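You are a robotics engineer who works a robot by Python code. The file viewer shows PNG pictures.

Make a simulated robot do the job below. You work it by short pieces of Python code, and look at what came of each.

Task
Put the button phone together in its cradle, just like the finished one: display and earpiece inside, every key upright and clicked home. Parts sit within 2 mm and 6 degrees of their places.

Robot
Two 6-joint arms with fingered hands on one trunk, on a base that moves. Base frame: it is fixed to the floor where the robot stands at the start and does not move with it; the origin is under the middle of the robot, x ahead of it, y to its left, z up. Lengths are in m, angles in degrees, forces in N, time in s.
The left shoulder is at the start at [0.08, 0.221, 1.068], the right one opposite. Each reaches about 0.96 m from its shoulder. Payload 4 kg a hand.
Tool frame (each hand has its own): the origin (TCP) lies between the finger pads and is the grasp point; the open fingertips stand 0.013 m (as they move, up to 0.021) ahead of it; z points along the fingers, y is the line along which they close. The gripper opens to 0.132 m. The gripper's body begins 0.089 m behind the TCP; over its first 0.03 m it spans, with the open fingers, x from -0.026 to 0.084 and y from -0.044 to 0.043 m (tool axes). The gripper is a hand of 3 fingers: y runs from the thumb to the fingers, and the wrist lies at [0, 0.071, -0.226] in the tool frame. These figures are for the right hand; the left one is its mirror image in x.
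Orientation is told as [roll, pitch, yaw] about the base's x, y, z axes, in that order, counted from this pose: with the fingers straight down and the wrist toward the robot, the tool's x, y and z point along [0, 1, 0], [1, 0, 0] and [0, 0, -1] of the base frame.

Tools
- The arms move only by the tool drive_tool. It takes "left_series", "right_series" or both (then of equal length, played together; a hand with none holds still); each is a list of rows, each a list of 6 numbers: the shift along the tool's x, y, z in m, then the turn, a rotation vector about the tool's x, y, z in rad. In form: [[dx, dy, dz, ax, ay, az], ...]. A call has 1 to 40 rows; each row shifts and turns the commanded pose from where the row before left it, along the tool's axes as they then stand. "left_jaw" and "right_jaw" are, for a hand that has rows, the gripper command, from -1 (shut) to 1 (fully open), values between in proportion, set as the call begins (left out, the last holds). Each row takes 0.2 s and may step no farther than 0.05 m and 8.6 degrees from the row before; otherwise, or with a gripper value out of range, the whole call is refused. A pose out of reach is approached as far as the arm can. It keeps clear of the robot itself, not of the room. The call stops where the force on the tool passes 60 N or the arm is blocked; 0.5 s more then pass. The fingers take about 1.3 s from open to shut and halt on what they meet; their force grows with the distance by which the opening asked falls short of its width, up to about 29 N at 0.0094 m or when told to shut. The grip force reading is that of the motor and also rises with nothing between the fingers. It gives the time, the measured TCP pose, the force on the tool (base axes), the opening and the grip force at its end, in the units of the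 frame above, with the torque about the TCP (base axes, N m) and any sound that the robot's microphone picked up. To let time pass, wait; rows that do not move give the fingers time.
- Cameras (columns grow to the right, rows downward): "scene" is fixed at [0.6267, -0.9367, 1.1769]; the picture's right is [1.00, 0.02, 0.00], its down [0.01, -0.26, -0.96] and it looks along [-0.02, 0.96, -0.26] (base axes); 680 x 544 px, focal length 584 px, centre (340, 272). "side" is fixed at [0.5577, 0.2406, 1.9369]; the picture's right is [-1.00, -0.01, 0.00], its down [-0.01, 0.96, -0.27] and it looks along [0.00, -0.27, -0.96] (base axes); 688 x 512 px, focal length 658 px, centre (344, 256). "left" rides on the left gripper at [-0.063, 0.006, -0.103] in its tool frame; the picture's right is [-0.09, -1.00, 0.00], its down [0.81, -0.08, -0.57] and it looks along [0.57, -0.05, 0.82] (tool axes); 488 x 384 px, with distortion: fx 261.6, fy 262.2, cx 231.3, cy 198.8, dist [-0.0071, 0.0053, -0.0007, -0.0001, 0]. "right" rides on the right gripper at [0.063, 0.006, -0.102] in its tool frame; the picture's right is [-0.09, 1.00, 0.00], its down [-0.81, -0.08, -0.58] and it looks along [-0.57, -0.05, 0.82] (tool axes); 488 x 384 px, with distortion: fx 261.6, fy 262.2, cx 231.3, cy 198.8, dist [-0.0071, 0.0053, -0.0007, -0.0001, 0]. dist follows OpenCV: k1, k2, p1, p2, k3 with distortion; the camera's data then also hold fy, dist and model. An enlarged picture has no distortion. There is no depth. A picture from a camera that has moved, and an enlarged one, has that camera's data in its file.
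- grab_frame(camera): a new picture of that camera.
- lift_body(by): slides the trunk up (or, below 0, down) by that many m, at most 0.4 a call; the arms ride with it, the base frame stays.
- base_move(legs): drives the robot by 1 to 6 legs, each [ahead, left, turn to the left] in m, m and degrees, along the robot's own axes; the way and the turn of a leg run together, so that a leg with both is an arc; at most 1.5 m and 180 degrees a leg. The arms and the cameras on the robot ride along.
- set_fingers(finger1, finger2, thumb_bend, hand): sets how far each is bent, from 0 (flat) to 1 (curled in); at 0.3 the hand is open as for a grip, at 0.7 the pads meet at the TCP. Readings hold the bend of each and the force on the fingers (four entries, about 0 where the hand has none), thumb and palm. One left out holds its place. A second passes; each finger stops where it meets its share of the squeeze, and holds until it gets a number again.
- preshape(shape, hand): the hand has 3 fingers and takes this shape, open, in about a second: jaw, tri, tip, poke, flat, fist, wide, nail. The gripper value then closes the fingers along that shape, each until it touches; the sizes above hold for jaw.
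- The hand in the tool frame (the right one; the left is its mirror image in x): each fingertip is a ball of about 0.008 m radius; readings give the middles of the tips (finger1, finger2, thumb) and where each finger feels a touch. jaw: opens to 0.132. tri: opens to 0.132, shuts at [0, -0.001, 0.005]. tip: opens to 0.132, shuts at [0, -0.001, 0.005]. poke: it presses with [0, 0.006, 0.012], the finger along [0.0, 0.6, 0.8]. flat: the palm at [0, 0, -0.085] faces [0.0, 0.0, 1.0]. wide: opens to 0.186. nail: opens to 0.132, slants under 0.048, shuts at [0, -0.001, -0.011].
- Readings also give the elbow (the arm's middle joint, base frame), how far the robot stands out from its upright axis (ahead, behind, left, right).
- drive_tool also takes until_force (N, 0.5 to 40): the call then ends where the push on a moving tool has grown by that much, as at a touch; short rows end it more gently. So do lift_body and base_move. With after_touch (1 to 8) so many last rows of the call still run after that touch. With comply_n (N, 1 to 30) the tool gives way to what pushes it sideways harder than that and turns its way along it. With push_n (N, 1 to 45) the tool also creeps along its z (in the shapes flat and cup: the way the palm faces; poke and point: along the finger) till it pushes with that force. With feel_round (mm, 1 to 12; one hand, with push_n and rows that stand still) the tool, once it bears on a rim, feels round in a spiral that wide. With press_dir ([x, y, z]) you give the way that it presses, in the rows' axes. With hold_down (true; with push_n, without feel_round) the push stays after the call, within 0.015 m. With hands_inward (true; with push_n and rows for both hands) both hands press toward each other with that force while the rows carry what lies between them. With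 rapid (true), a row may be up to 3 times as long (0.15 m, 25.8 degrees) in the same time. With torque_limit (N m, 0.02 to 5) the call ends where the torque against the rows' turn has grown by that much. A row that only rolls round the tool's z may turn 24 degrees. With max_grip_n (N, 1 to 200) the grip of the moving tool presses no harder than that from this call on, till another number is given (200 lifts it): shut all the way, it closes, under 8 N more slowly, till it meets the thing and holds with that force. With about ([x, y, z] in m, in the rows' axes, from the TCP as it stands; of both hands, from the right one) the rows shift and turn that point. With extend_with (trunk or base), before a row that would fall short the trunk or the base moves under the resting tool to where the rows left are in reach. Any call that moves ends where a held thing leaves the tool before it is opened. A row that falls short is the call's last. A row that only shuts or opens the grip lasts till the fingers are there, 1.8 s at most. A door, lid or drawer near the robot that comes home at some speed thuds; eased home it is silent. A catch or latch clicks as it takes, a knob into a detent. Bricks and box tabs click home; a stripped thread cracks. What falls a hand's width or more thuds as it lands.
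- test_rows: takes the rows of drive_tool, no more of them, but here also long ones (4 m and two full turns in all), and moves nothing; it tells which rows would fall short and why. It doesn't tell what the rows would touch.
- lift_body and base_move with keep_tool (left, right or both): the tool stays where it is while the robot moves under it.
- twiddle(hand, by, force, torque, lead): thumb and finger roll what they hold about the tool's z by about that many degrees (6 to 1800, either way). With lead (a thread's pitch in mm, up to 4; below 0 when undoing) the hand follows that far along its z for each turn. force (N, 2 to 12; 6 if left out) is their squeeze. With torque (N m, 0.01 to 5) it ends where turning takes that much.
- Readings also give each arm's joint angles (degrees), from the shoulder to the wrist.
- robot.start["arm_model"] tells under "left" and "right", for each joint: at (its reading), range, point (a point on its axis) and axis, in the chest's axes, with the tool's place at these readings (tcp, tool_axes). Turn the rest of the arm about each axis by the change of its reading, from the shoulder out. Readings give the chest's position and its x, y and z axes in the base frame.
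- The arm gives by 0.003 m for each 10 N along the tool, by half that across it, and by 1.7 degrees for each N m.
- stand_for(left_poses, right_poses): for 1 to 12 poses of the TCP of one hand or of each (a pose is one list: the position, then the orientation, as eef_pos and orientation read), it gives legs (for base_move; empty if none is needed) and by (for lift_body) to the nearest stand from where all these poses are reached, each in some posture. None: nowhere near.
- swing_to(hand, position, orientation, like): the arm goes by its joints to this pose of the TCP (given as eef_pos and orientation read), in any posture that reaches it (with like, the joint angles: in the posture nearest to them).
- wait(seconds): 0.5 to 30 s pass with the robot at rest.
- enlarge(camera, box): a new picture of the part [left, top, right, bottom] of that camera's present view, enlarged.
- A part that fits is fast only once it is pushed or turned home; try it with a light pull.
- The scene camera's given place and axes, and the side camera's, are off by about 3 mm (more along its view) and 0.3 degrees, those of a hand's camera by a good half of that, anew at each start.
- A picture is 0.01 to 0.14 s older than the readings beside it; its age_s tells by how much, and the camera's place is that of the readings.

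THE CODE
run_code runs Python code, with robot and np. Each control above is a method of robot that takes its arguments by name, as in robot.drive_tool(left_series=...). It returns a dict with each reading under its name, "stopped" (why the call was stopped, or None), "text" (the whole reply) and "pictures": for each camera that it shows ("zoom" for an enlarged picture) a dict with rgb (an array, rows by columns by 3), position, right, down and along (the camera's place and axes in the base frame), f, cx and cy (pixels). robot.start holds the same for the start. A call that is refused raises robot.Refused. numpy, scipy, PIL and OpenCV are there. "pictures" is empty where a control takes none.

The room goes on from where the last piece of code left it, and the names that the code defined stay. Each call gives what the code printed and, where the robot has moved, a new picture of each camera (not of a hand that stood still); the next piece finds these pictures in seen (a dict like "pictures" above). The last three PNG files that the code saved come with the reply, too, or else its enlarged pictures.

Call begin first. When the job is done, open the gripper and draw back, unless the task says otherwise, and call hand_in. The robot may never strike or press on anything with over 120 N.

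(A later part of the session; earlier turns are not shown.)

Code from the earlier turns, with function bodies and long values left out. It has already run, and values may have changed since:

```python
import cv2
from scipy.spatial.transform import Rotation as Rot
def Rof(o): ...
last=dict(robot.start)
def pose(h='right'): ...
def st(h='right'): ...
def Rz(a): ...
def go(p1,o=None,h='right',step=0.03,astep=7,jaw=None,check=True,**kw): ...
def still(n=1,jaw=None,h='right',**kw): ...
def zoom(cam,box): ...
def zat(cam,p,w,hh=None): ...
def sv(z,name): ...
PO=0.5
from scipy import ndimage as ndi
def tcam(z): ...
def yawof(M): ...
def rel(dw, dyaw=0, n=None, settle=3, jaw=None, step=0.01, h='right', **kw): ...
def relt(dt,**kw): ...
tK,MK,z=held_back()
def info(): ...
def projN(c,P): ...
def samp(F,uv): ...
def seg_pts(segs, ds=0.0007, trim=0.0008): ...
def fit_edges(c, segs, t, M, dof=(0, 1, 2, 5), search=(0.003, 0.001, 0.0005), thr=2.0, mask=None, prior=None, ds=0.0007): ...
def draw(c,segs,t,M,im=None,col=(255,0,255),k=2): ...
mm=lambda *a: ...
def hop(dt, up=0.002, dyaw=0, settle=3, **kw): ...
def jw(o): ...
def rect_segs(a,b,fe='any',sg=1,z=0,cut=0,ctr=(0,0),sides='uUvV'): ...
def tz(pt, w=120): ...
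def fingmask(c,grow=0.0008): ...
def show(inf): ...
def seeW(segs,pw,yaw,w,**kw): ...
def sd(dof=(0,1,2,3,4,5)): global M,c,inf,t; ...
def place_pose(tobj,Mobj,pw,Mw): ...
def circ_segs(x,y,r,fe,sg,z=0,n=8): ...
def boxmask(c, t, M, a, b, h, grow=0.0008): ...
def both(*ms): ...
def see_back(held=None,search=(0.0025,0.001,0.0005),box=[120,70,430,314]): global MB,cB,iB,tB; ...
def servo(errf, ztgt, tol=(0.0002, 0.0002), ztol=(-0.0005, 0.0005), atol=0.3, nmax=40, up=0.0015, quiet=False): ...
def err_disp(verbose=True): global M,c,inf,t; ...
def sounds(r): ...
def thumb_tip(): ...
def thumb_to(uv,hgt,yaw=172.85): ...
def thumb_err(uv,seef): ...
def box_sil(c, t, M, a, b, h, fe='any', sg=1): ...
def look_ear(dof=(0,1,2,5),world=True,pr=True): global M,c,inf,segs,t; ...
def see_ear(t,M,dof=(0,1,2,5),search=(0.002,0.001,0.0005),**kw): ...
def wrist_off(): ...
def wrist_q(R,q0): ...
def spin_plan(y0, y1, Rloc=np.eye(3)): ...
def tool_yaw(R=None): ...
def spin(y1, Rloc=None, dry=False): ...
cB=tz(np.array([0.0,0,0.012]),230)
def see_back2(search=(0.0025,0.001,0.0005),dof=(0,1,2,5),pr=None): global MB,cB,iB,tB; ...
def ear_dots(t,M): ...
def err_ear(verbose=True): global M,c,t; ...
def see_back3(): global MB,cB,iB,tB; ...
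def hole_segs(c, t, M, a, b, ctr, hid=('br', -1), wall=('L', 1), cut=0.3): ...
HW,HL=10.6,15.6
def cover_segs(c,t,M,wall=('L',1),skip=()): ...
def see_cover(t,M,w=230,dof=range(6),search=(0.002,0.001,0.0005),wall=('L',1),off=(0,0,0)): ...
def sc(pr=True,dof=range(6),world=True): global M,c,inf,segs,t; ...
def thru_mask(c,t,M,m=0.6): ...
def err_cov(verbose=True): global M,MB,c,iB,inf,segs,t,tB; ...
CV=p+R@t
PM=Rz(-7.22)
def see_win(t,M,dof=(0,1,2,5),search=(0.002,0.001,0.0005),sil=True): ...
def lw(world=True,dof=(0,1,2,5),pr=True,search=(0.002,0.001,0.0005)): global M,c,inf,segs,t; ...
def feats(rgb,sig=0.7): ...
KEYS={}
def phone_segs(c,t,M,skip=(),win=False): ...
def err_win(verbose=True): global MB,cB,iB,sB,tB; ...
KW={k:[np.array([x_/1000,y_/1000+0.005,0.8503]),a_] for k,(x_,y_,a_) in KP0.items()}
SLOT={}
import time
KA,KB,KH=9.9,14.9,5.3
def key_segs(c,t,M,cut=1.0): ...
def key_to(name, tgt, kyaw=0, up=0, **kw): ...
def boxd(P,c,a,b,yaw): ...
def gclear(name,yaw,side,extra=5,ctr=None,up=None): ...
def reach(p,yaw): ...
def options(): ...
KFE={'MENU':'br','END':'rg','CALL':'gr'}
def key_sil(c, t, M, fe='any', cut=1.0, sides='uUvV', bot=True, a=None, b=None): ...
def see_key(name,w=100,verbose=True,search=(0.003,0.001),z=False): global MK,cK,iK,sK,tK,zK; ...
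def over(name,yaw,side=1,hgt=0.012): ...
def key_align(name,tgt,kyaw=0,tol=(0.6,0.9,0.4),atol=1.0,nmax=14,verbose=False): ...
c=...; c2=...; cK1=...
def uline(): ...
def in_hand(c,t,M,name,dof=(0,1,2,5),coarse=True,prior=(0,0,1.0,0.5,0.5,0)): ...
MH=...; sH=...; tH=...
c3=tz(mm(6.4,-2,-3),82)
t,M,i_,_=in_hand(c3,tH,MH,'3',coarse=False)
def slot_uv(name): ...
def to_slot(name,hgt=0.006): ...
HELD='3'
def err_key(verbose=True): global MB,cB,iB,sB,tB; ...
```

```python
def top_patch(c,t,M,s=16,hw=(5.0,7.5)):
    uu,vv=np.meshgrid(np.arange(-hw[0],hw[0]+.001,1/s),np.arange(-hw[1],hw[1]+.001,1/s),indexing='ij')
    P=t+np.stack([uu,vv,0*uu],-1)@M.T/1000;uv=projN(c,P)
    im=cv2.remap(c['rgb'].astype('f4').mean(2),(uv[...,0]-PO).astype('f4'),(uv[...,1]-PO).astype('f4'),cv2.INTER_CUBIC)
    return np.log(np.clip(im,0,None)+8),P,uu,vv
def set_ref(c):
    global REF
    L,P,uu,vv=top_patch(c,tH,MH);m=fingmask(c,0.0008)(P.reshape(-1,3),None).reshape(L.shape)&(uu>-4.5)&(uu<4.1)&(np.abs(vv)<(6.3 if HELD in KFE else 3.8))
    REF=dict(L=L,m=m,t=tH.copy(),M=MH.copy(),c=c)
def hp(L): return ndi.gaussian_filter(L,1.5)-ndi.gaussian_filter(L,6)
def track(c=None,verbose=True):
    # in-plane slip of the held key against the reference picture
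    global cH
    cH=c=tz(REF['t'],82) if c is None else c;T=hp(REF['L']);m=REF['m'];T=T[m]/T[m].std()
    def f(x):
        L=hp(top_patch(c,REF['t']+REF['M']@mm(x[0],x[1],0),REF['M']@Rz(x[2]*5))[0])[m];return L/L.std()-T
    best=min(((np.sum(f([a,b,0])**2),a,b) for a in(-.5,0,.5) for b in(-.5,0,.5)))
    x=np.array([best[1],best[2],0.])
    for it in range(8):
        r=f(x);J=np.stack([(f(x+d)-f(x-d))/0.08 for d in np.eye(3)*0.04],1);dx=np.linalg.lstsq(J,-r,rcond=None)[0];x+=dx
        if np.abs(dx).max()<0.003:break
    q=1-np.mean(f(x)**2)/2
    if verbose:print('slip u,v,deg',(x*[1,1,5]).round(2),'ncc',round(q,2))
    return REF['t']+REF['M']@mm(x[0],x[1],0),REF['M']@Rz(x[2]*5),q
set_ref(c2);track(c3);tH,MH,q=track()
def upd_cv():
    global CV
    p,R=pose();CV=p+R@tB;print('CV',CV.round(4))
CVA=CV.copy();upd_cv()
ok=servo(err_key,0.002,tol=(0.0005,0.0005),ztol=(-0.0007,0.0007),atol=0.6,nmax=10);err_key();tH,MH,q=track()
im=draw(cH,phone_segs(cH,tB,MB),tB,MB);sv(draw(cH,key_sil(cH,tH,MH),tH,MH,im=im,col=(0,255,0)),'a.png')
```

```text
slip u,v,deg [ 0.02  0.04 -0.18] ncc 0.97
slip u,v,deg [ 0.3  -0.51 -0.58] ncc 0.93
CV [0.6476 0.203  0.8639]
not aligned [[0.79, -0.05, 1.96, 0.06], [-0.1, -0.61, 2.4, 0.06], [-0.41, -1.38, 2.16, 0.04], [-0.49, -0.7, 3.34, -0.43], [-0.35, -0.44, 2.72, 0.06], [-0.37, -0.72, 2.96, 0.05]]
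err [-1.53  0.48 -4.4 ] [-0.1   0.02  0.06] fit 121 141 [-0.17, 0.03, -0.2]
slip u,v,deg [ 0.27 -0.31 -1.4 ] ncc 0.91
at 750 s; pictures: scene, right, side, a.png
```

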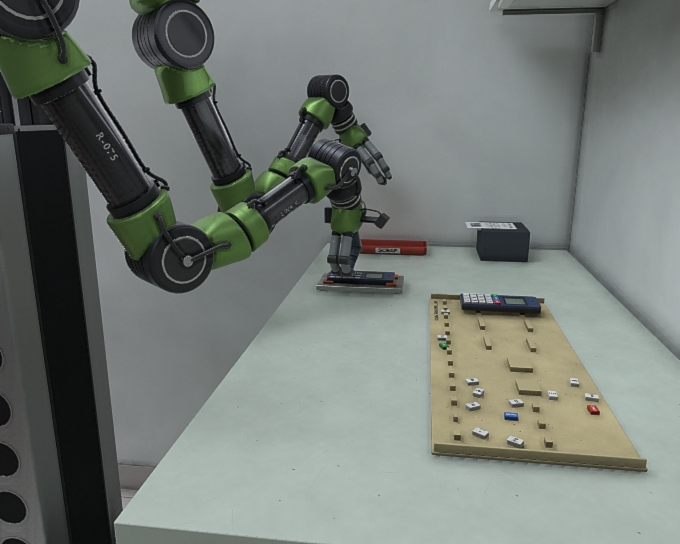

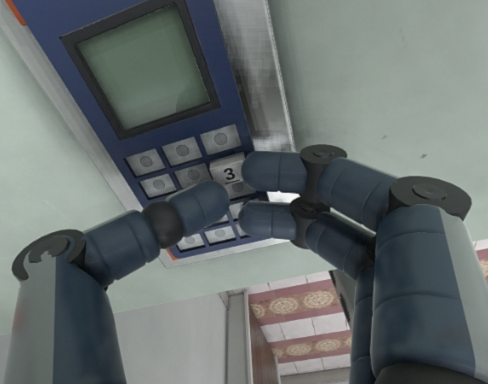

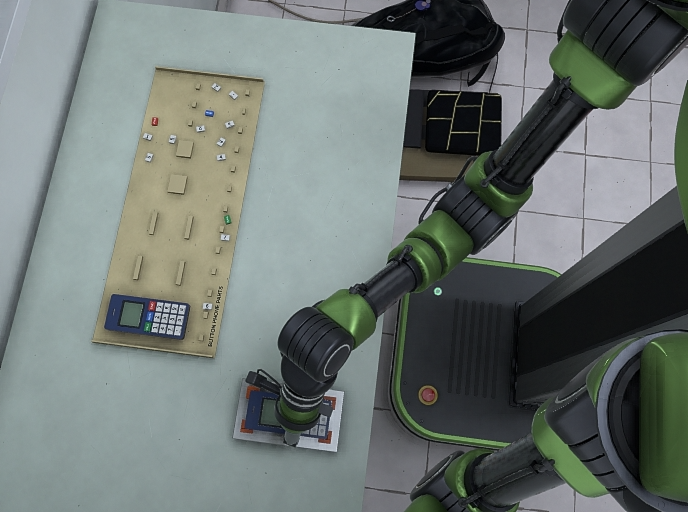

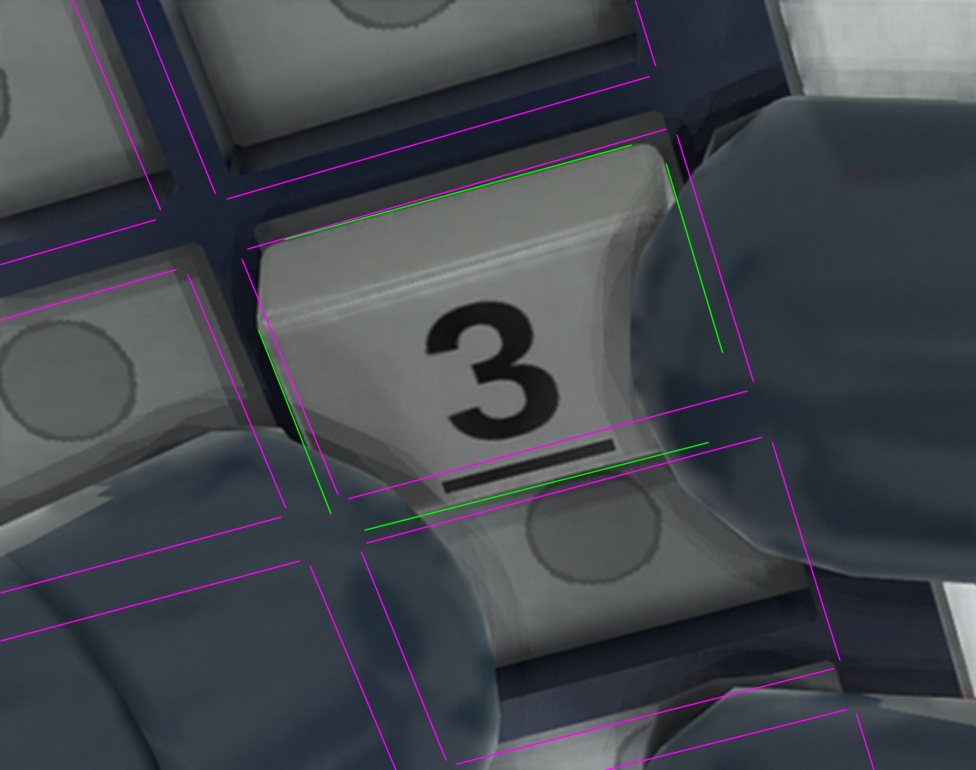

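```python
def phone_segs2(c,t,M):
    S_=[]
    for i in range(-2,3):
        for j in (-1,0,1):
            if (i,j) not in KEYS:S_+=hole_segs(c,t,M,HW,HL,(-31.25+12.6*i,17.6*j),hid=('I',1),wall=None,cut=0.6)
    return S_
def coarse(c,segs,t,M,mask,rng=5,stp=0.4):
    F=feats(c['rgb'],1.2);P,N,K,I=seg_pts(segs,0.0012);Pw=t+P@M.T;ok=mask(Pw,projN(c,Pw));Pw=Pw[ok];Nw=N[ok]@M.T*0.0004
    K=[k for k,o in zip(K,ok) if o];g=np.arange(-rng,rng+.01,stp);D=np.stack(np.meshgrid(g,g,[0]),-1).reshape(-1,3)/1000@M.T
    sc=np.zeros(len(D))
    for key in set(K):
        m=np.array([x==key for x in K]);fe,sg=key;Q=Pw[m][None]+D[:,None]
        d=samp(F['L' if fe in('I','any') else fe],projN(c,Q-Nw[m]))-samp(F['L' if fe in('I','any') else fe],projN(c,Q+Nw[m]))
        sc+=np.clip(np.abs(d) if fe=='any' else sg*d,-40,40).sum(1)
    return t+D[sc.argmax()]
def see_phone(held=True,box=(115,80,365,277)):
    global tB,MB,iB,cB,sB
    cB=tcam(zoom('right',box));p,R=pose();tB,MB=R.T@(CV-p),R.T@PM;sB=phone_segs2(cB,tB,MB)
    mk=both(fingmask(cB,0.0015),boxmask(cB,tH,MH,KA,KB,KH)) if held else fingmask(cB,0.0015)
    tB=coarse(cB,sB,tB,MB,mk);sB=phone_segs2(cB,tB,MB)
    tB,MB,iB=fit_edges(cB,sB,tB,MB,search=(0.001,0.0006,0.0005),mask=mk,thr=4,prior=(0.01,0.01,0.3,0.01,0.01,0.01))
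    return tB,MB
def err_key(verbose=True):
    global tH,MH,qH
    tH,MH,qH=track(verbose=verbose);see_phone()
    e=MB.T@(tH-MH[:,2]*KH/1000-tB)-slot_uv(HELD);ang=np.degrees(Rot.from_matrix(MB.T@MH).as_rotvec())
    if verbose:print('err',(e*1000).round(2),ang.round(2),'fit',iB['inl'],iB['n'],iB['med'],'F',last.get('right_mean force'),'CVest',(pose()[0]+pose()[1]@tB).round(4))
    assert qH>0.7 and iB['inl']>0.75*iB['n'],('bad fit',qH,show(iB))
    return e,ang
t0=time.time();err_key();print(time.time()-t0);st();info()
sv(draw(cB,sB,tB,MB),'b.png')
im=draw(cH,phone_segs(cH,tB,MB),tB,MB);sv(draw(cH,key_sil(cH,tH,MH),tH,MH,im=im,col=(0,255,0)),'a.png')
```

```text
slip u,v,deg [ 0.27 -0.31 -1.41] ncc 0.91
err [ 0.68 -0.18  2.35] [-0.1   0.02 -0.76] fit 166 166 0.03 F [-0.17, 0.03, -0.2] CVest [0.6469 0.2014 0.8626]
1.5182242393493652
t=750.0 right pos [0.6192, 0.1879, 0.8653] ori [0.2, -0.1, -109.2] F [-0.1, -0.2, 0.9] open 0.0041 grip 3.0 q [-50.1, 20.4, 0.0, 95.7, 17.5, -79.9, 154.7] stopped None
  tips [[11.4, 11.2, -9.7], [-12.2, 7.6, -12.0], [0.1, -11.0, -12.2]] touch [[7.0, 7.4, -3.5], None, [4.5, -8.4, -1.7]] F [-0.17, 0.03, -0.2] ff [2.7, 0.1, 0.0, 0.1, 2.8, 0.0] open 0.0041
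at 750 s; pictures: b.png, a.png
```

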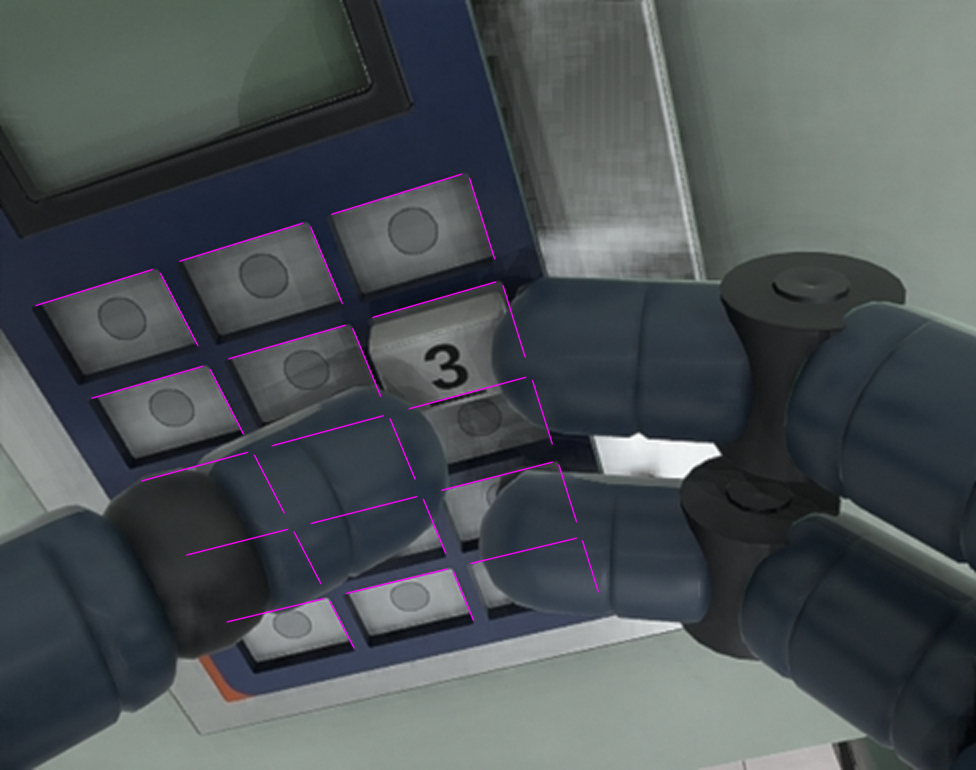

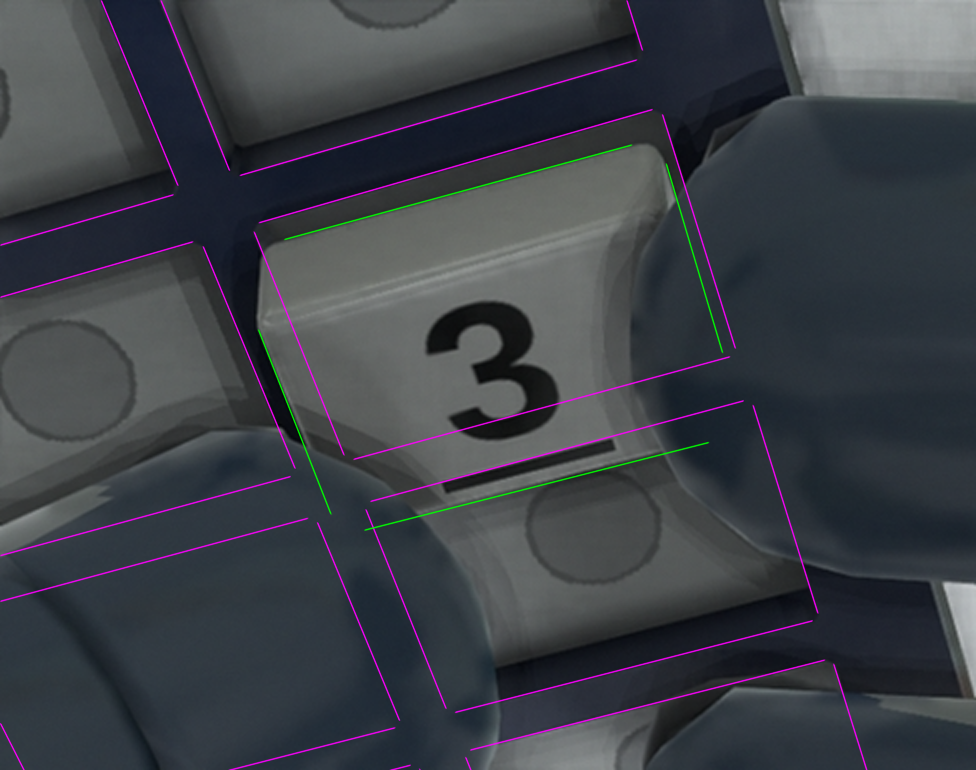

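```python
upd_cv()
ok=servo(err_key,0.0009,tol=(0.00025,0.00025),ztol=(-0.0012,0.0005),atol=0.7,nmax=30);err_key()
im=draw(cH,phone_segs(cH,tB,MB),tB,MB);sv(draw(cH,key_sil(cH,tH,MH),tH,MH,im=im,col=(0,255,0)),'a.png')
```

```text
CV [0.6469 0.2014 0.8626]
aligned after 23 [[-0.21, 0.85, 1.32, 0.0], [0.06, 0.31, 0.48, -0.02], [0.21, 0.05, 0.65, -0.04]]
slip u,v,deg [ 0.26 -0.03 -4.06] ncc 0.83
err [0.21 0.05 0.65] [-0.1   0.02 -0.01] fit 166 166 0.06 F [-0.06, 0.02, 0.18] CVest [0.6486 0.204  0.8635]
at 785 s; pictures: scene, right, side, a.png
```

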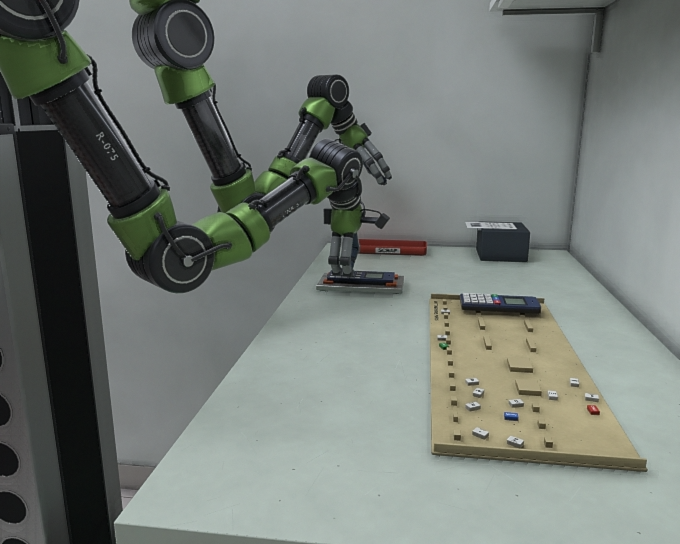

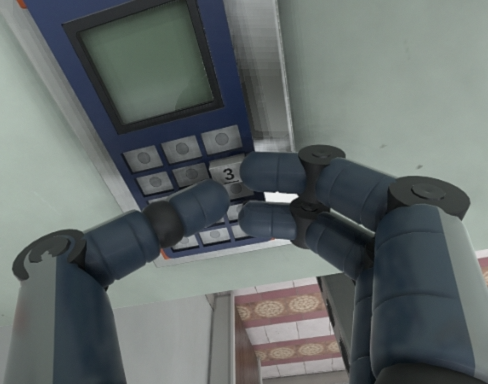

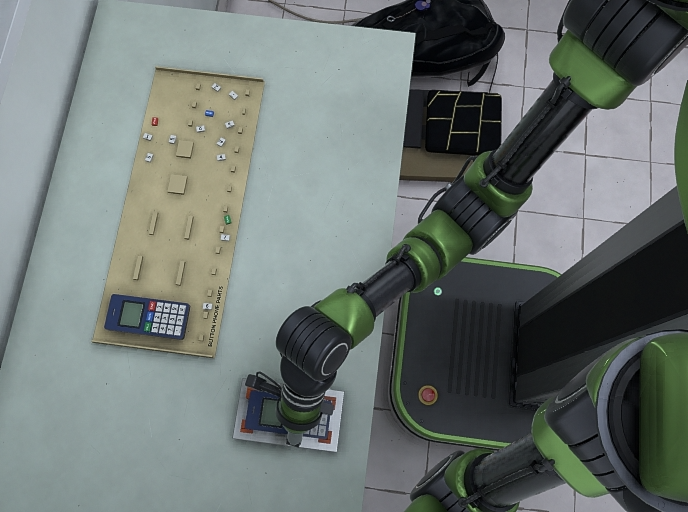

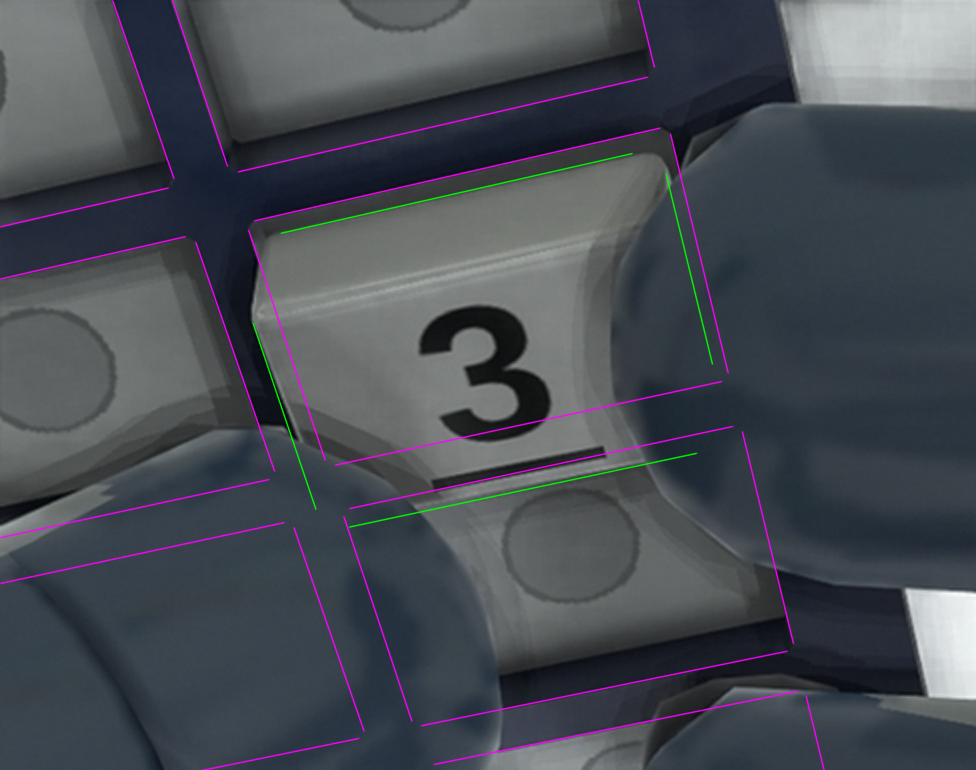

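```python
def glyph_segs(c,t,M,name):
    s=16;L,P,uu,vv=top_patch(c,t,M,s=s);sg=1 if name in KFE else -1
    m=(uu>-4.55)&(uu<4.0)&(np.abs(vv)<(6.7 if name in KFE else 4.2))
    bg=cv2.morphologyEx(L.astype('f4'),cv2.MORPH_OPEN if sg>0 else cv2.MORPH_CLOSE,np.ones((29,29),'u1'))
    D=sg*(L-bg)*m;B=(D>0.5*np.percentile(D[m],96)).astype('u1')
    G=ndi.gaussian_filter(D,1.5);gu,gv=np.gradient(G);out=[]
    for cn in cv2.findContours(B,cv2.RETR_LIST,cv2.CHAIN_APPROX_NONE)[0]:
        if len(cn)<12:continue
        for j,i in cn[::4,0]:
            n=-np.array([gu[i,j],gv[i,j],0]);n/=np.linalg.norm(n)+1e-9;out.append((mm(uu[i,j],vv[i,j],0)+n*0.00003,n))
    def mk(pts):return [(p-np.array([-n[1],n[0],0])*5e-5,p+np.array([-n[1],n[0],0])*5e-5,n,'L',sg) for p,n in pts]
    # move each point onto the edge that the finder sees in this picture
    F=feats(c['rgb'])['L'];res=[]
    for p,n in out:
        ss=np.arange(-0.22,0.221,0.02)/1000;uv=projN(c,t+(p+ss[:,None]*n)@M.T);d=uv[-1]-uv[0];d*=0.75/np.linalg.norm(d)
        g=sg*(samp(F,uv-d)-samp(F,uv+d));w=np.clip(g-0.6*g.max(),0,None)
        if g.max()>5 and 0<g.argmax()<len(ss)-1:res.append((p+n*(w*ss).sum()/w.sum(),n))
    return mk(res)
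def vert_sil(c,t,M):
    o=M.T@(c['position']-t)*1000;S_=[];r=0.7
    C_=np.array([[su*(KA/2-r),sv_*(KB/2-r)] for su in(-1,1) for sv_ in(-1,1)]);d=-o[:2]/np.linalg.norm(o[:2]);n0=np.array([-d[1],d[0]])
    for sgn in (1,-1):
        a=np.array([sgn*((x-o[:2])@n0)/((x-o[:2])@d) for x in C_]);x=C_[a.argmax()];dd=(x-o[:2])/np.linalg.norm(x-o[:2]);n=sgn*np.array([-dd[1],dd[0]]);q=x+r*n
        S_.append((mm(*q,-1.0),mm(*q,-KH+1.0),[*n,0],'any',1))
    return S_
GS=glyph_segs(cK1,tK,MK,'3');print(len(GS))
def fit_held(c,t,M,search=(0.0003,0.0002,0.0002),prior=(0.01,0.01,0.5,0.02,0.02,0.01),sil=True):
    sg=GS+((key_sil(c,t,M,'any',cut=0.9)+vert_sil(c,t,M)) if sil else [])
    t,M,i_=fit_edges(c,sg,t,M,dof=range(6),search=search,mask=fingmask(c,0.0004),thr=4,ds=0.0003,prior=prior);return t,M,i_,sg
def tilt(M):
    # key pose in the tool frame as yaw and lean of its normal toward tool x, y
    return np.round([yawof(M),np.degrees(np.arcsin(M[0,2])),np.degrees(np.arcsin(M[1,2]))],2)
for nm,cc,t,M in (('pre',cK1,tK,MK),('c2',c2,REF['t'],REF['M']),('c3',c3,REF['t'],REF['M']),('now',cH,tH,MH)):
    for sil in (False,True):
        t1,M1,i1,sg=fit_held(cc,t,M,sil=False)
        if sil:t1,M1,i1,sg=fit_held(cc,t1,M1)
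        print(nm,sil,(t1*1000).round(2),tilt(M1),i1['n'],i1['inl'],i1['med'])
sv(draw(cH,sg,t1,M1),'a.png')
```

```text
151
pre False [-0.17 -1.85  5.6 ] [-0.68 11.6  -1.87] 219 158 0.46
pre True [ 0.7  -1.77  4.1 ] [-0.61  8.82 -0.98] 253 187 0.43
c2 False [ 1.33 -1.56  5.53] [-13.85   7.3   -3.86] 212 154 0.45
c2 True [ 1.94 -1.5   4.46] [-13.42   5.54  -2.66] 237 175 0.42
c3 False [ 1.94 -1.56  4.49] [-13.18   5.86  -2.5 ] 220 155 0.49
c3 True [ 3.3  -1.43  2.07] [-12.47   2.21  -0.48] 247 166 0.56
now False [ 2.76 -1.56  3.59] [-12.47   2.35  -9.89] 195 133 0.48
now True [ 1.75 -1.66  5.09] [-9.93  0.55 -4.02] 266 179 0.54
at 785 s; pictures: a.png
```

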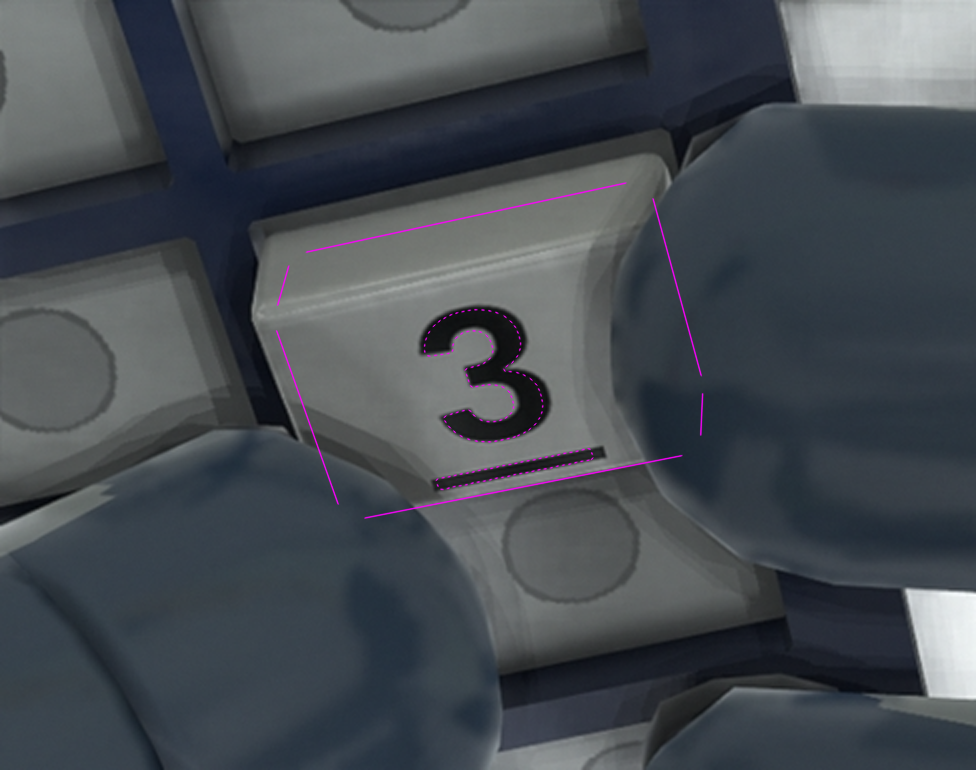

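```python
_gs=glyph_segs
def glyph_segs(c,t,M,name):
    out=[]
    for a,b,n,fe,sg in _gs(c,t,M,name):
        m_=(a+b)/2;d=(b-a)/np.linalg.norm(b-a)*0.00083;out.append((m_-d,m_+d,n,fe,sg))
    return out
_vs=vert_sil
def vert_sil(c,t,M): return [(a+mm(0,0,0.7),b-mm(0,0,0.7),n,fe,sg) for a,b,n,fe,sg in _vs(c,t,M)]
def fit_held(c,t,M,search=(0.0003,0.0002,0.0002),prior=(0.01,0.01,0.5,0.02,0.02,0.01),sil=True):
    sg=GS+((key_sil(c,t,M,'any',cut=0.2)+vert_sil(c,t,M)) if sil else [])
    t,M,i_=fit_edges(c,sg,t,M,dof=range(6),search=search,mask=fingmask(c,0.0004),thr=4,ds=0.00025,prior=prior);return t,M,i_,sg
GS=glyph_segs(cK1,tK,MK,'3');print(len(GS))
for nm,cc,t,M in (('pre',cK1,tK,MK),('c2',c2,REF['t'],REF['M']),('c3',c3,REF['t'],REF['M']),('now',cH,tH,MH)):
    for sil in (False,True):
        t1,M1,i1,sg=fit_held(cc,t,M,sil=False)
        if sil:t1,M1,i1,sg=fit_held(cc,t1,M1)
        print(nm,sil,(t1*1000).round(2),tilt(M1),i1['n'],i1['inl'],i1['med'])
sv(draw(cH,sg[len(GS):],t1,M1),'a.png')
```

```text
151
pre False [ 6.11 -1.12 -5.06] [-0.12  0.2   0.02] 282 282 0.01
pre True [ 6.1  -1.12 -5.04] [-0.17  0.21  0.01] 375 375 0.02
c2 False [ 7.38 -0.88 -4.98] [-11.92  -2.37   1.95] 293 293 0.06
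c2 True [ 7.51 -0.87 -5.2 ] [-12.    -2.61   1.87] 391 391 0.07
c3 False [ 7.38 -0.92 -4.94] [-12.    -2.6    1.51] 294 294 0.07
c3 True [ 7.21 -0.94 -4.65] [-12.2   -2.47   1.27] 392 376 0.11
now False [ 6.67 -1.03 -3.42] [-9.65 -5.32 -2.09] 298 290 0.25
now True [ 7.21 -0.98 -4.37] [-9.56 -6.16 -1.33] 398 375 0.2
at 785 s; pictures: a.png
```

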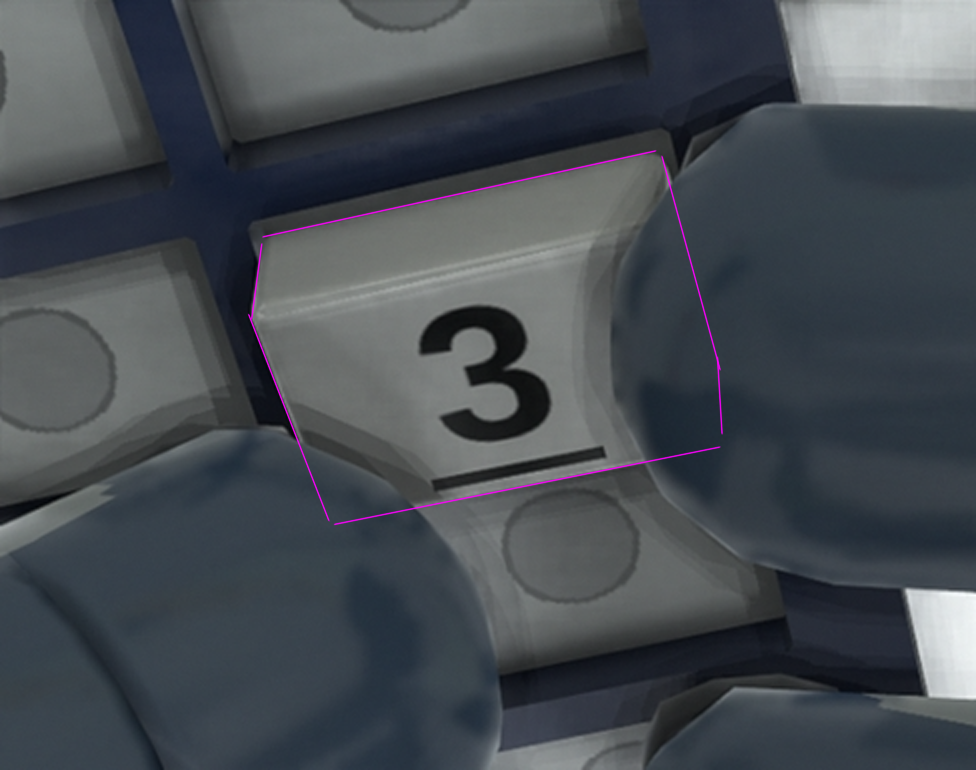

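```python
tH,MH=t1,M1
print((MB.T@(tH-MH[:,2]*KH/1000-tB)-slot_uv(HELD))*1000,np.degrees(Rot.from_matrix(MB.T@MH).as_rotvec()))
r=still(5,jaw=jw(0.012));print(sounds(r));info()
c=tz(mm(6.4,-2,-3),82)
rel([0,0,0.012],step=0.003)
c2=tz(mm(6.4,-2,10),82);sv(np.hstack([c['rgb'],c2['rgb']]),'a.png')
sv(zat('scene',CV+PM@slot_uv('3'),50),'b.png')
```

```text
[ 0.229  -0.0867  0.1301] [-2.4199 -6.0584  0.7763]
[]
  tips [[12.4, 13.5, -11.1], [-11.8, 14.3, -11.0], [0.0, -15.7, -12.3]] touch [] F [0.21, -0.04, -0.11] ff [0.0, 0.0, 0.0, 0.0, 0.0, 0.1] open 0.0119
at 788 s; pictures: scene, right, side, a.png, b.png
```

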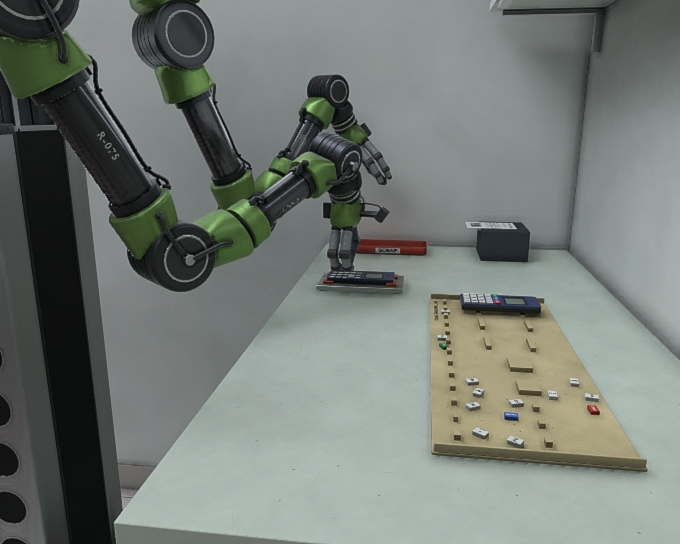

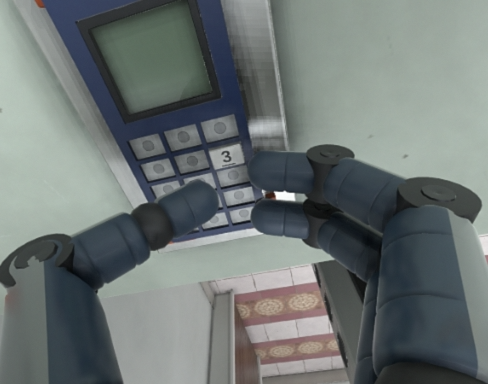

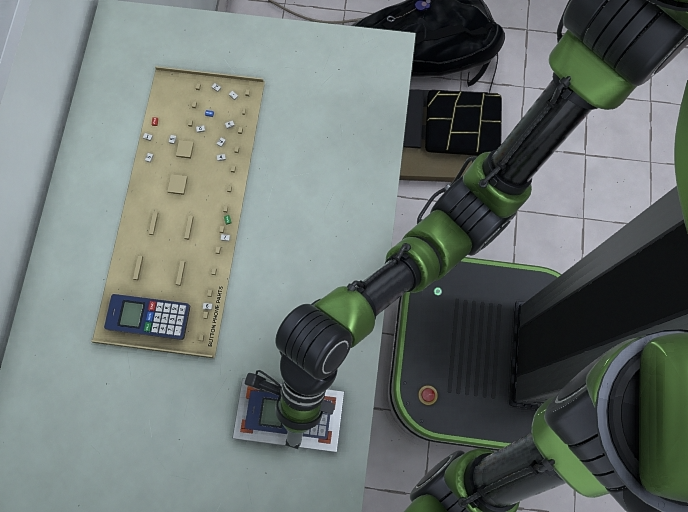

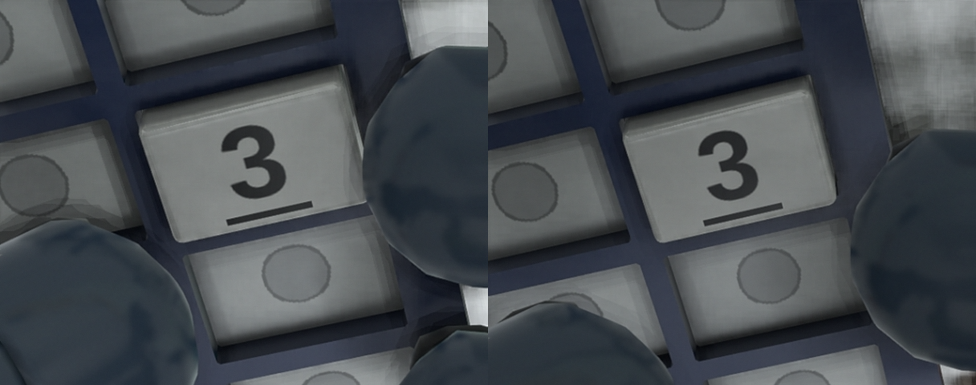

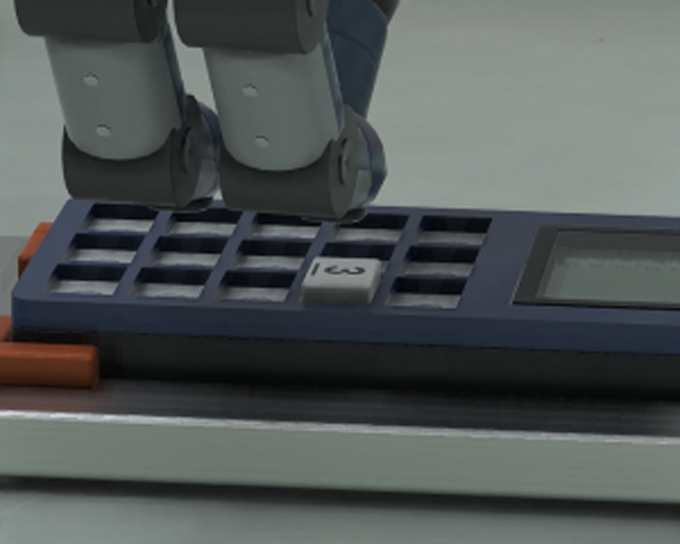

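```python
def Rx(a): return Rot.from_euler('x',a,degrees=True).as_matrix()
TN=mm(0,-12.0,-1.5)
def key_seat(name,verbose=True):
    # pose of a key in the cover frame, from its glyph
    global cS
    see_phone(held=False);t=tB+MB@(slot_uv(name)+mm(0,0,2.9));cS=tz(t,82);M=MB.copy()
    sg=GSs[name]+key_sil(cS,t,M,'any',cut=0.2,bot=False);mk=fingmask(cS,0.0006)
    t=coarse(cS,GSs[name],t,M,mk,rng=2,stp=0.1)
    t,M,i_=fit_edges(cS,sg,t,M,dof=(0,1,5),search=(0.0003,0.0002),mask=mk,thr=4,ds=0.00025)
    e=(MB.T@(t-tB)-slot_uv(name))*1000
    if verbose:print(name,'seat (u,v if top is 2.9 high)',e[:2].round(2),'yaw',round(yawof(MB.T@M),2),i_['inl'],i_['n'])
    return e
GSs={'3':GS}
def press_key(name,F=5,yaw=None):
    yaw=tool_yaw() if yaw is None else yaw;R=Rof([0,0,yaw])@Rx(-7);tg=slot_uv(name)+mm(0,0,3.0)
    go(CV+PM@tg+[0,0,0.005]-R@TN,R,step=0.006);still(2)
    for i in range(5):
        see_phone(held=False);e=MB.T@(TN-tB)-tg;print('  thumb',(e*1000).round(1),iB['inl'],iB['n'])
        if np.abs(e[:2]).max()<0.0009:break
        relt(-MB@np.r_[e[:2],e[2]-0.004]*0.8)
    r=rel([0,0,-e[2]-0.006],step=0.0007,settle=0,until_force=F);print('  ',sounds(r));info()
    see_phone(held=False);print('  thumb',((MB.T@(TN-tB)-tg)*1000).round(1))
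    return r
still(1,max_grip_n=200);KEYS[SLOT['3']]='3';key_seat('3');upd_cv()
r=press_key('3');sv(zat('scene',CV+PM@slot_uv('3'),50),'b.png');sv(cB,'a.png')
```

```text
3 seat (u,v if top is 2.9 high) [0.25 0.  ] yaw 0.18 384 384
CV [0.6485 0.2031 0.8638]
  thumb [ 1.1 -0.3  5.2] 207 207
  thumb [0.  0.4 4.4] 209 210
STOPPED stopped in row 14 (right hand): the force on the tool changed by as much as was asked; the commanded pose now lies on the row's line, as far along as the tool got
   ['heard: snap', "stopped in row 14 (right hand): the force on the tool changed by as much as was asked; the commanded pose now lies on the row's line, as far along as the tool got"]
  tips [[12.4, 13.5, -11.1], [-11.8, 14.3, -11.0], [0.2, -14.0, -12.1]] touch [None, None, [-0.8, -12.1, -1.9]] F None ff [0.0, 0.0, 0.0, 0.1, 2.9, 0.1] open 0.0113
  thumb [-0.   1.1  0. ]
at 794 s; pictures: scene, right, side, b.png, a.png
```

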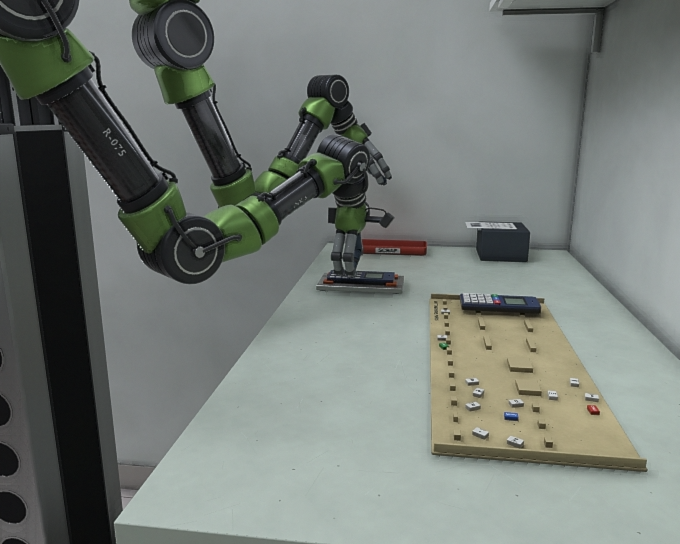

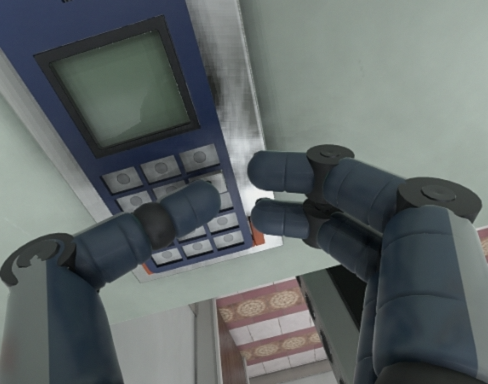

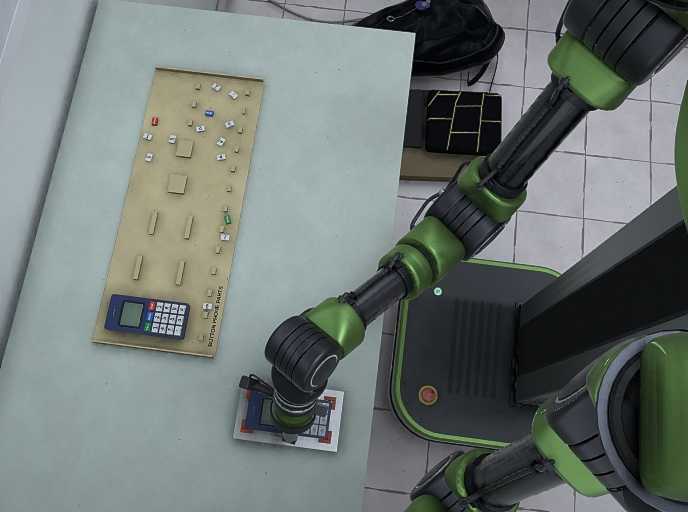

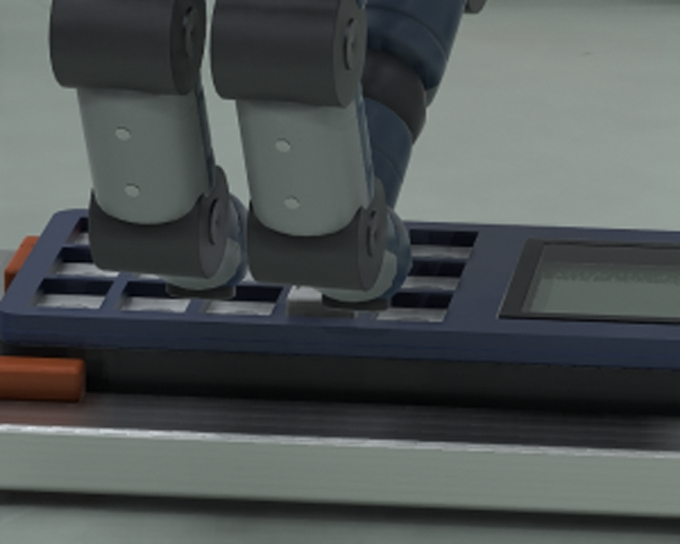

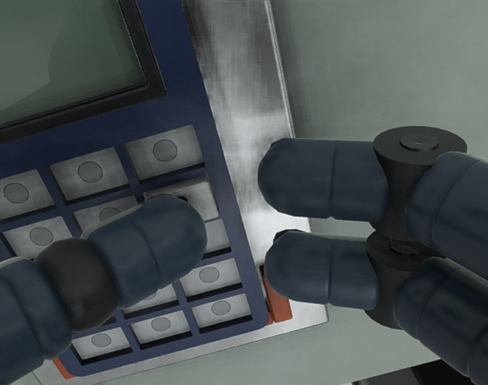

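```python
rel([0,0,0.012],step=0.004,settle=0)
R=Rof([0,0,253]);go(CV+PM@slot_uv('3')+[0,0,0.012]-R@mm(6.4,-1.5,-4),R,step=0.01);still(2)
key_seat('3');sv(cS,'a.png')
TY={'L263':(270,-10),'S173':(180,-15),'S353':(0,-15),'L83':(90,-10)}
def options(names=None):
  for n,k in KW.items():
    if n in KEYS.values() or (names and n not in names):continue
    print(n,(k[0][:2]*1000).round(),round(k[1]))
    for pl,(d,s0) in TY.items():
        for side in (1,-1):
            row=[]
            for f in (1,0.5,0):
                y=(k[1]+d+s0*f*side)%360;rc=reach(k[0],y)
                if rc:g=gclear(n,y,side);row.append('%d%s %.1f %s%s'%(y,'B' if 'B(' in rc and y>150 else 'A',g[0],g[1],g[2] if g[0]<2 else ''))
            if row:print('    ',pl,side,' | '.join(row))
options()
```

```text
3 seat (u,v if top is 2.9 high) [0.   0.05] yaw 0.23 373 379
9 [ 911. -244.] 163
     S353 1 148A 25.9 f | 155A 24.8 f | 163A 24.2 f
     S353 -1 170A 13.3 free | 163A 14.9 free
     L83 1 243B 8.6 f | 248B 7.7 f | 253B 7.2 f
     L83 -1 263B 10.4 free | 258B 8.4 free | 253B 6.6 free
1 [ 917. -285.] -112
     L263 1 148A 1.5 free9 | 153A 2.9 free | 158A 4.4 free
     L263 -1 163A 3.1 free | 158A 4.3 free
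     S353 1 233B 0.6 fEND | 240B 0.1 fEND | 248B 0.8 fEND
     S353 -1 255B 2.2 f | 248B 3.5 f
END [ 907. -316.] 178
     L263 1 88A -0.1 free1
     L263 -1 98A 1.8 f1 | 93A 1.4 f1 | 88A 1.2 f1
     S353 1 163A 4.4 free | 178B 6.8 free
     S353 -1 193B 21.3 th | 185B 21.0 f | 178B 19.7 f
     L83 1 258B 7.2 th
5 [ 872. -280.] -8
     L263 1 252B -0.7 free(848, -262) | 257B 1.0 free(848, -262) | 262B 1.3 th(848, -262)
     L263 -1 272B 8.4 free | 267B 7.7 f | 262B 6.8 f
     S173 1 157A -5.6 f(848, -262) | 164A -7.5 free(848, -262)
     S173 -1 187B -7.8 f(848, -262)
     L83 1 72A 4.0 f | 77A 3.0 f | 82A 2.1 f
     L83 -1 92A -13.8 free(848, -262) | 87A -12.2 free(848, -262) | 82A -10.7 free(848, -262)
0 [ 822. -301.] 100
     S173 1 265B 4.4 free | 272B 2.3 free | 280B 0.6 freeMENU
     S173 -1 280B -8.3 free(842, -313)
     S353 1 85A 2.4 free | 92A 0.3 free(848, -262) | 100A -1.5 free(848, -262)
     S353 -1 115A 8.8 th | 107A 7.1 f | 100A 5.2 f
     L83 1 180B 6.7 th | 185B 8.2 th | 190B 9.4 free
     L83 -1 200B -2.5 freeMENU | 195B -1.9 th(842, -313) | 190B -3.2 th(842, -313)
MENU [ 808. -333.] 82
     S173 1 247B 7.9 th | 254B 9.4 th | 262B 11.1 th
     S173 -1 277B -0.5 free(837, -350) | 269B 1.4 free(837, -350) | 262B 3.4 free
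     S353 1 67A 2.8 free | 74A 2.3 free | 82A 3.5 free
     S353 -1 97A 3.2 f | 89A 2.8 f | 82A 3.4 f
     L83 -1 182B 5.2 th | 177B 5.1 th
# [ 771. -312.] -65
     L263 1 195B -8.6 free(750, -299) | 200B -8.5 free(750, -299) | 205B -8.6 free(750, -299)
     L263 -1 215B 4.9 f | 210B 3.9 f | 205B 2.7 f
     S173 1 100A 1.9 free8 | 107A -0.3 free8 | 115A -0.8 f(750, -299)
     S173 -1 130A 0.1 free(750, -299) | 122A -3.3 free(750, -299) | 115A -6.2 free(750, -299)
8 [ 783. -275.] 147
     S353 1 132A -5.3 free4 | 139A -5.9 free4 | 147A -6.1 free4
     S353 -1 162A 4.2 free | 154A 5.9 free | 147A 4.9 f
     L83 1 227B 1.2 free(754, -261) | 232B 2.2 free | 237B 3.1 free
     L83 -1 247B 8.2 f | 242B 8.8 free | 237B 6.4 free
4 [ 782. -245.] -79
     L263 1 186B -5.7 free(759, -223) | 191B -4.1 free(759, -223)
     L263 -1 201B -2.1 free8 | 196B -0.5 free8 | 191B 1.2 free8
     S173 1 86A 2.5 th | 93A 4.2 th | 101A 5.5 f
     S173 -1 116A 0.6 th8 | 108A -0.2 free(759, -223) | 101A -3.3 free(759, -223)
     S353 1 266B -1.3 f8 | 273B 0.5 free(754, -261)
* [ 766. -370.] -133
     L263 1 127A 5.6 th | 132A 5.4 f | 137A 4.1 f
     L263 -1 147A -8.6 free(740, -375) | 142A -8.9 free(740, -375) | 137A -7.8 free(740, -375)
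     S173 -1 62A 4.9 free
     S353 1 212B 0.4 free(740, -375) | 219B -3.0 free(740, -375) | 227B -6.3 free(740, -375)
     S353 -1 242B 4.6 f | 234B 2.7 f | 227B 1.1 f(740, -375)
2 [ 799. -386.] 53
     S173 1 218B 1.1 f(810, -413) | 225B 0.1 f(810, -413) | 233B -0.6 f(810, -413)
     S173 -1 248B -4.4 free(810, -413) | 240B -5.9 free(810, -413) | 233B -7.0 free(810, -413)
     S353 1 53A -0.6 free(832, -387)
     S353 -1 68A 4.0 free | 60A 5.1 free | 53A 6.9 free
     L83 1 133A 1.6 f* | 138A 1.9 f* | 143A 2.5 f
     L83 -1 153A 2.9 f | 148A 4.2 f | 143A 4.0 th
7 [766. -94.] 85
     S173 1 250B -3.9 f(773, -109) | 257B -4.9 f(773, -109) | 265B -6.4 f(773, -109)
     S173 -1 280B -1.0 th(777, -71) | 272B -1.5 th(777, -71) | 265B -1.0 th(777, -71)
     S353 -1 100A -1.1 f(777, -71) | 92A -3.4 f(777, -71)
     L83 1 165A 5.5 free | 170A 7.2 free | 175A 6.4 th
     L83 -1 185A -1.0 th(773, -109) | 180A -2.0 th(773, -109) | 175A -3.0 th(773, -109)
CALL [ 764. -127.] 20
     L263 1 280B -5.5 f(768, -147) | 285B -4.1 f(768, -147)
     S173 1 200B -4.0 th(773, -109)
     S173 -1 215B -8.9 free(768, -147) | 207B -8.5 free(768, -147) | 200B -6.0 free(768, -147)
     L83 1 100A -4.8 th(768, -147) | 105A -5.9 free(773, -109) | 110A -7.1 free(773, -109)
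     L83 -1 120A -6.9 th(768, -147) | 115A -5.4 th(768, -147) | 110A -3.9 th(768, -147)
6 [789.  28.] -94
     L263 1 166A -2.3 free(791, 42) | 171A -0.7 free(791, 42) | 176A 0.9 free(791, 42)
     L263 -1 186A -3.9 free(787, 5) | 181A -2.1 free(787, 5) | 176A -0.5 free(787, 5)
     S173 -1 101A -8.4 f(791, 42) | 93A -6.6 f(791, 42)
     S353 1 251B -7.0 f(787, 5) | 258B -5.2 f(787, 5) | 266B -2.9 f(787, 5)
     S353 -1 281B -7.1 th(791, 42) | 273B -6.3 f(787, 5) | 266B -3.8 f(787, 5)
at 797 s; pictures: scene, right, side, a.png
```

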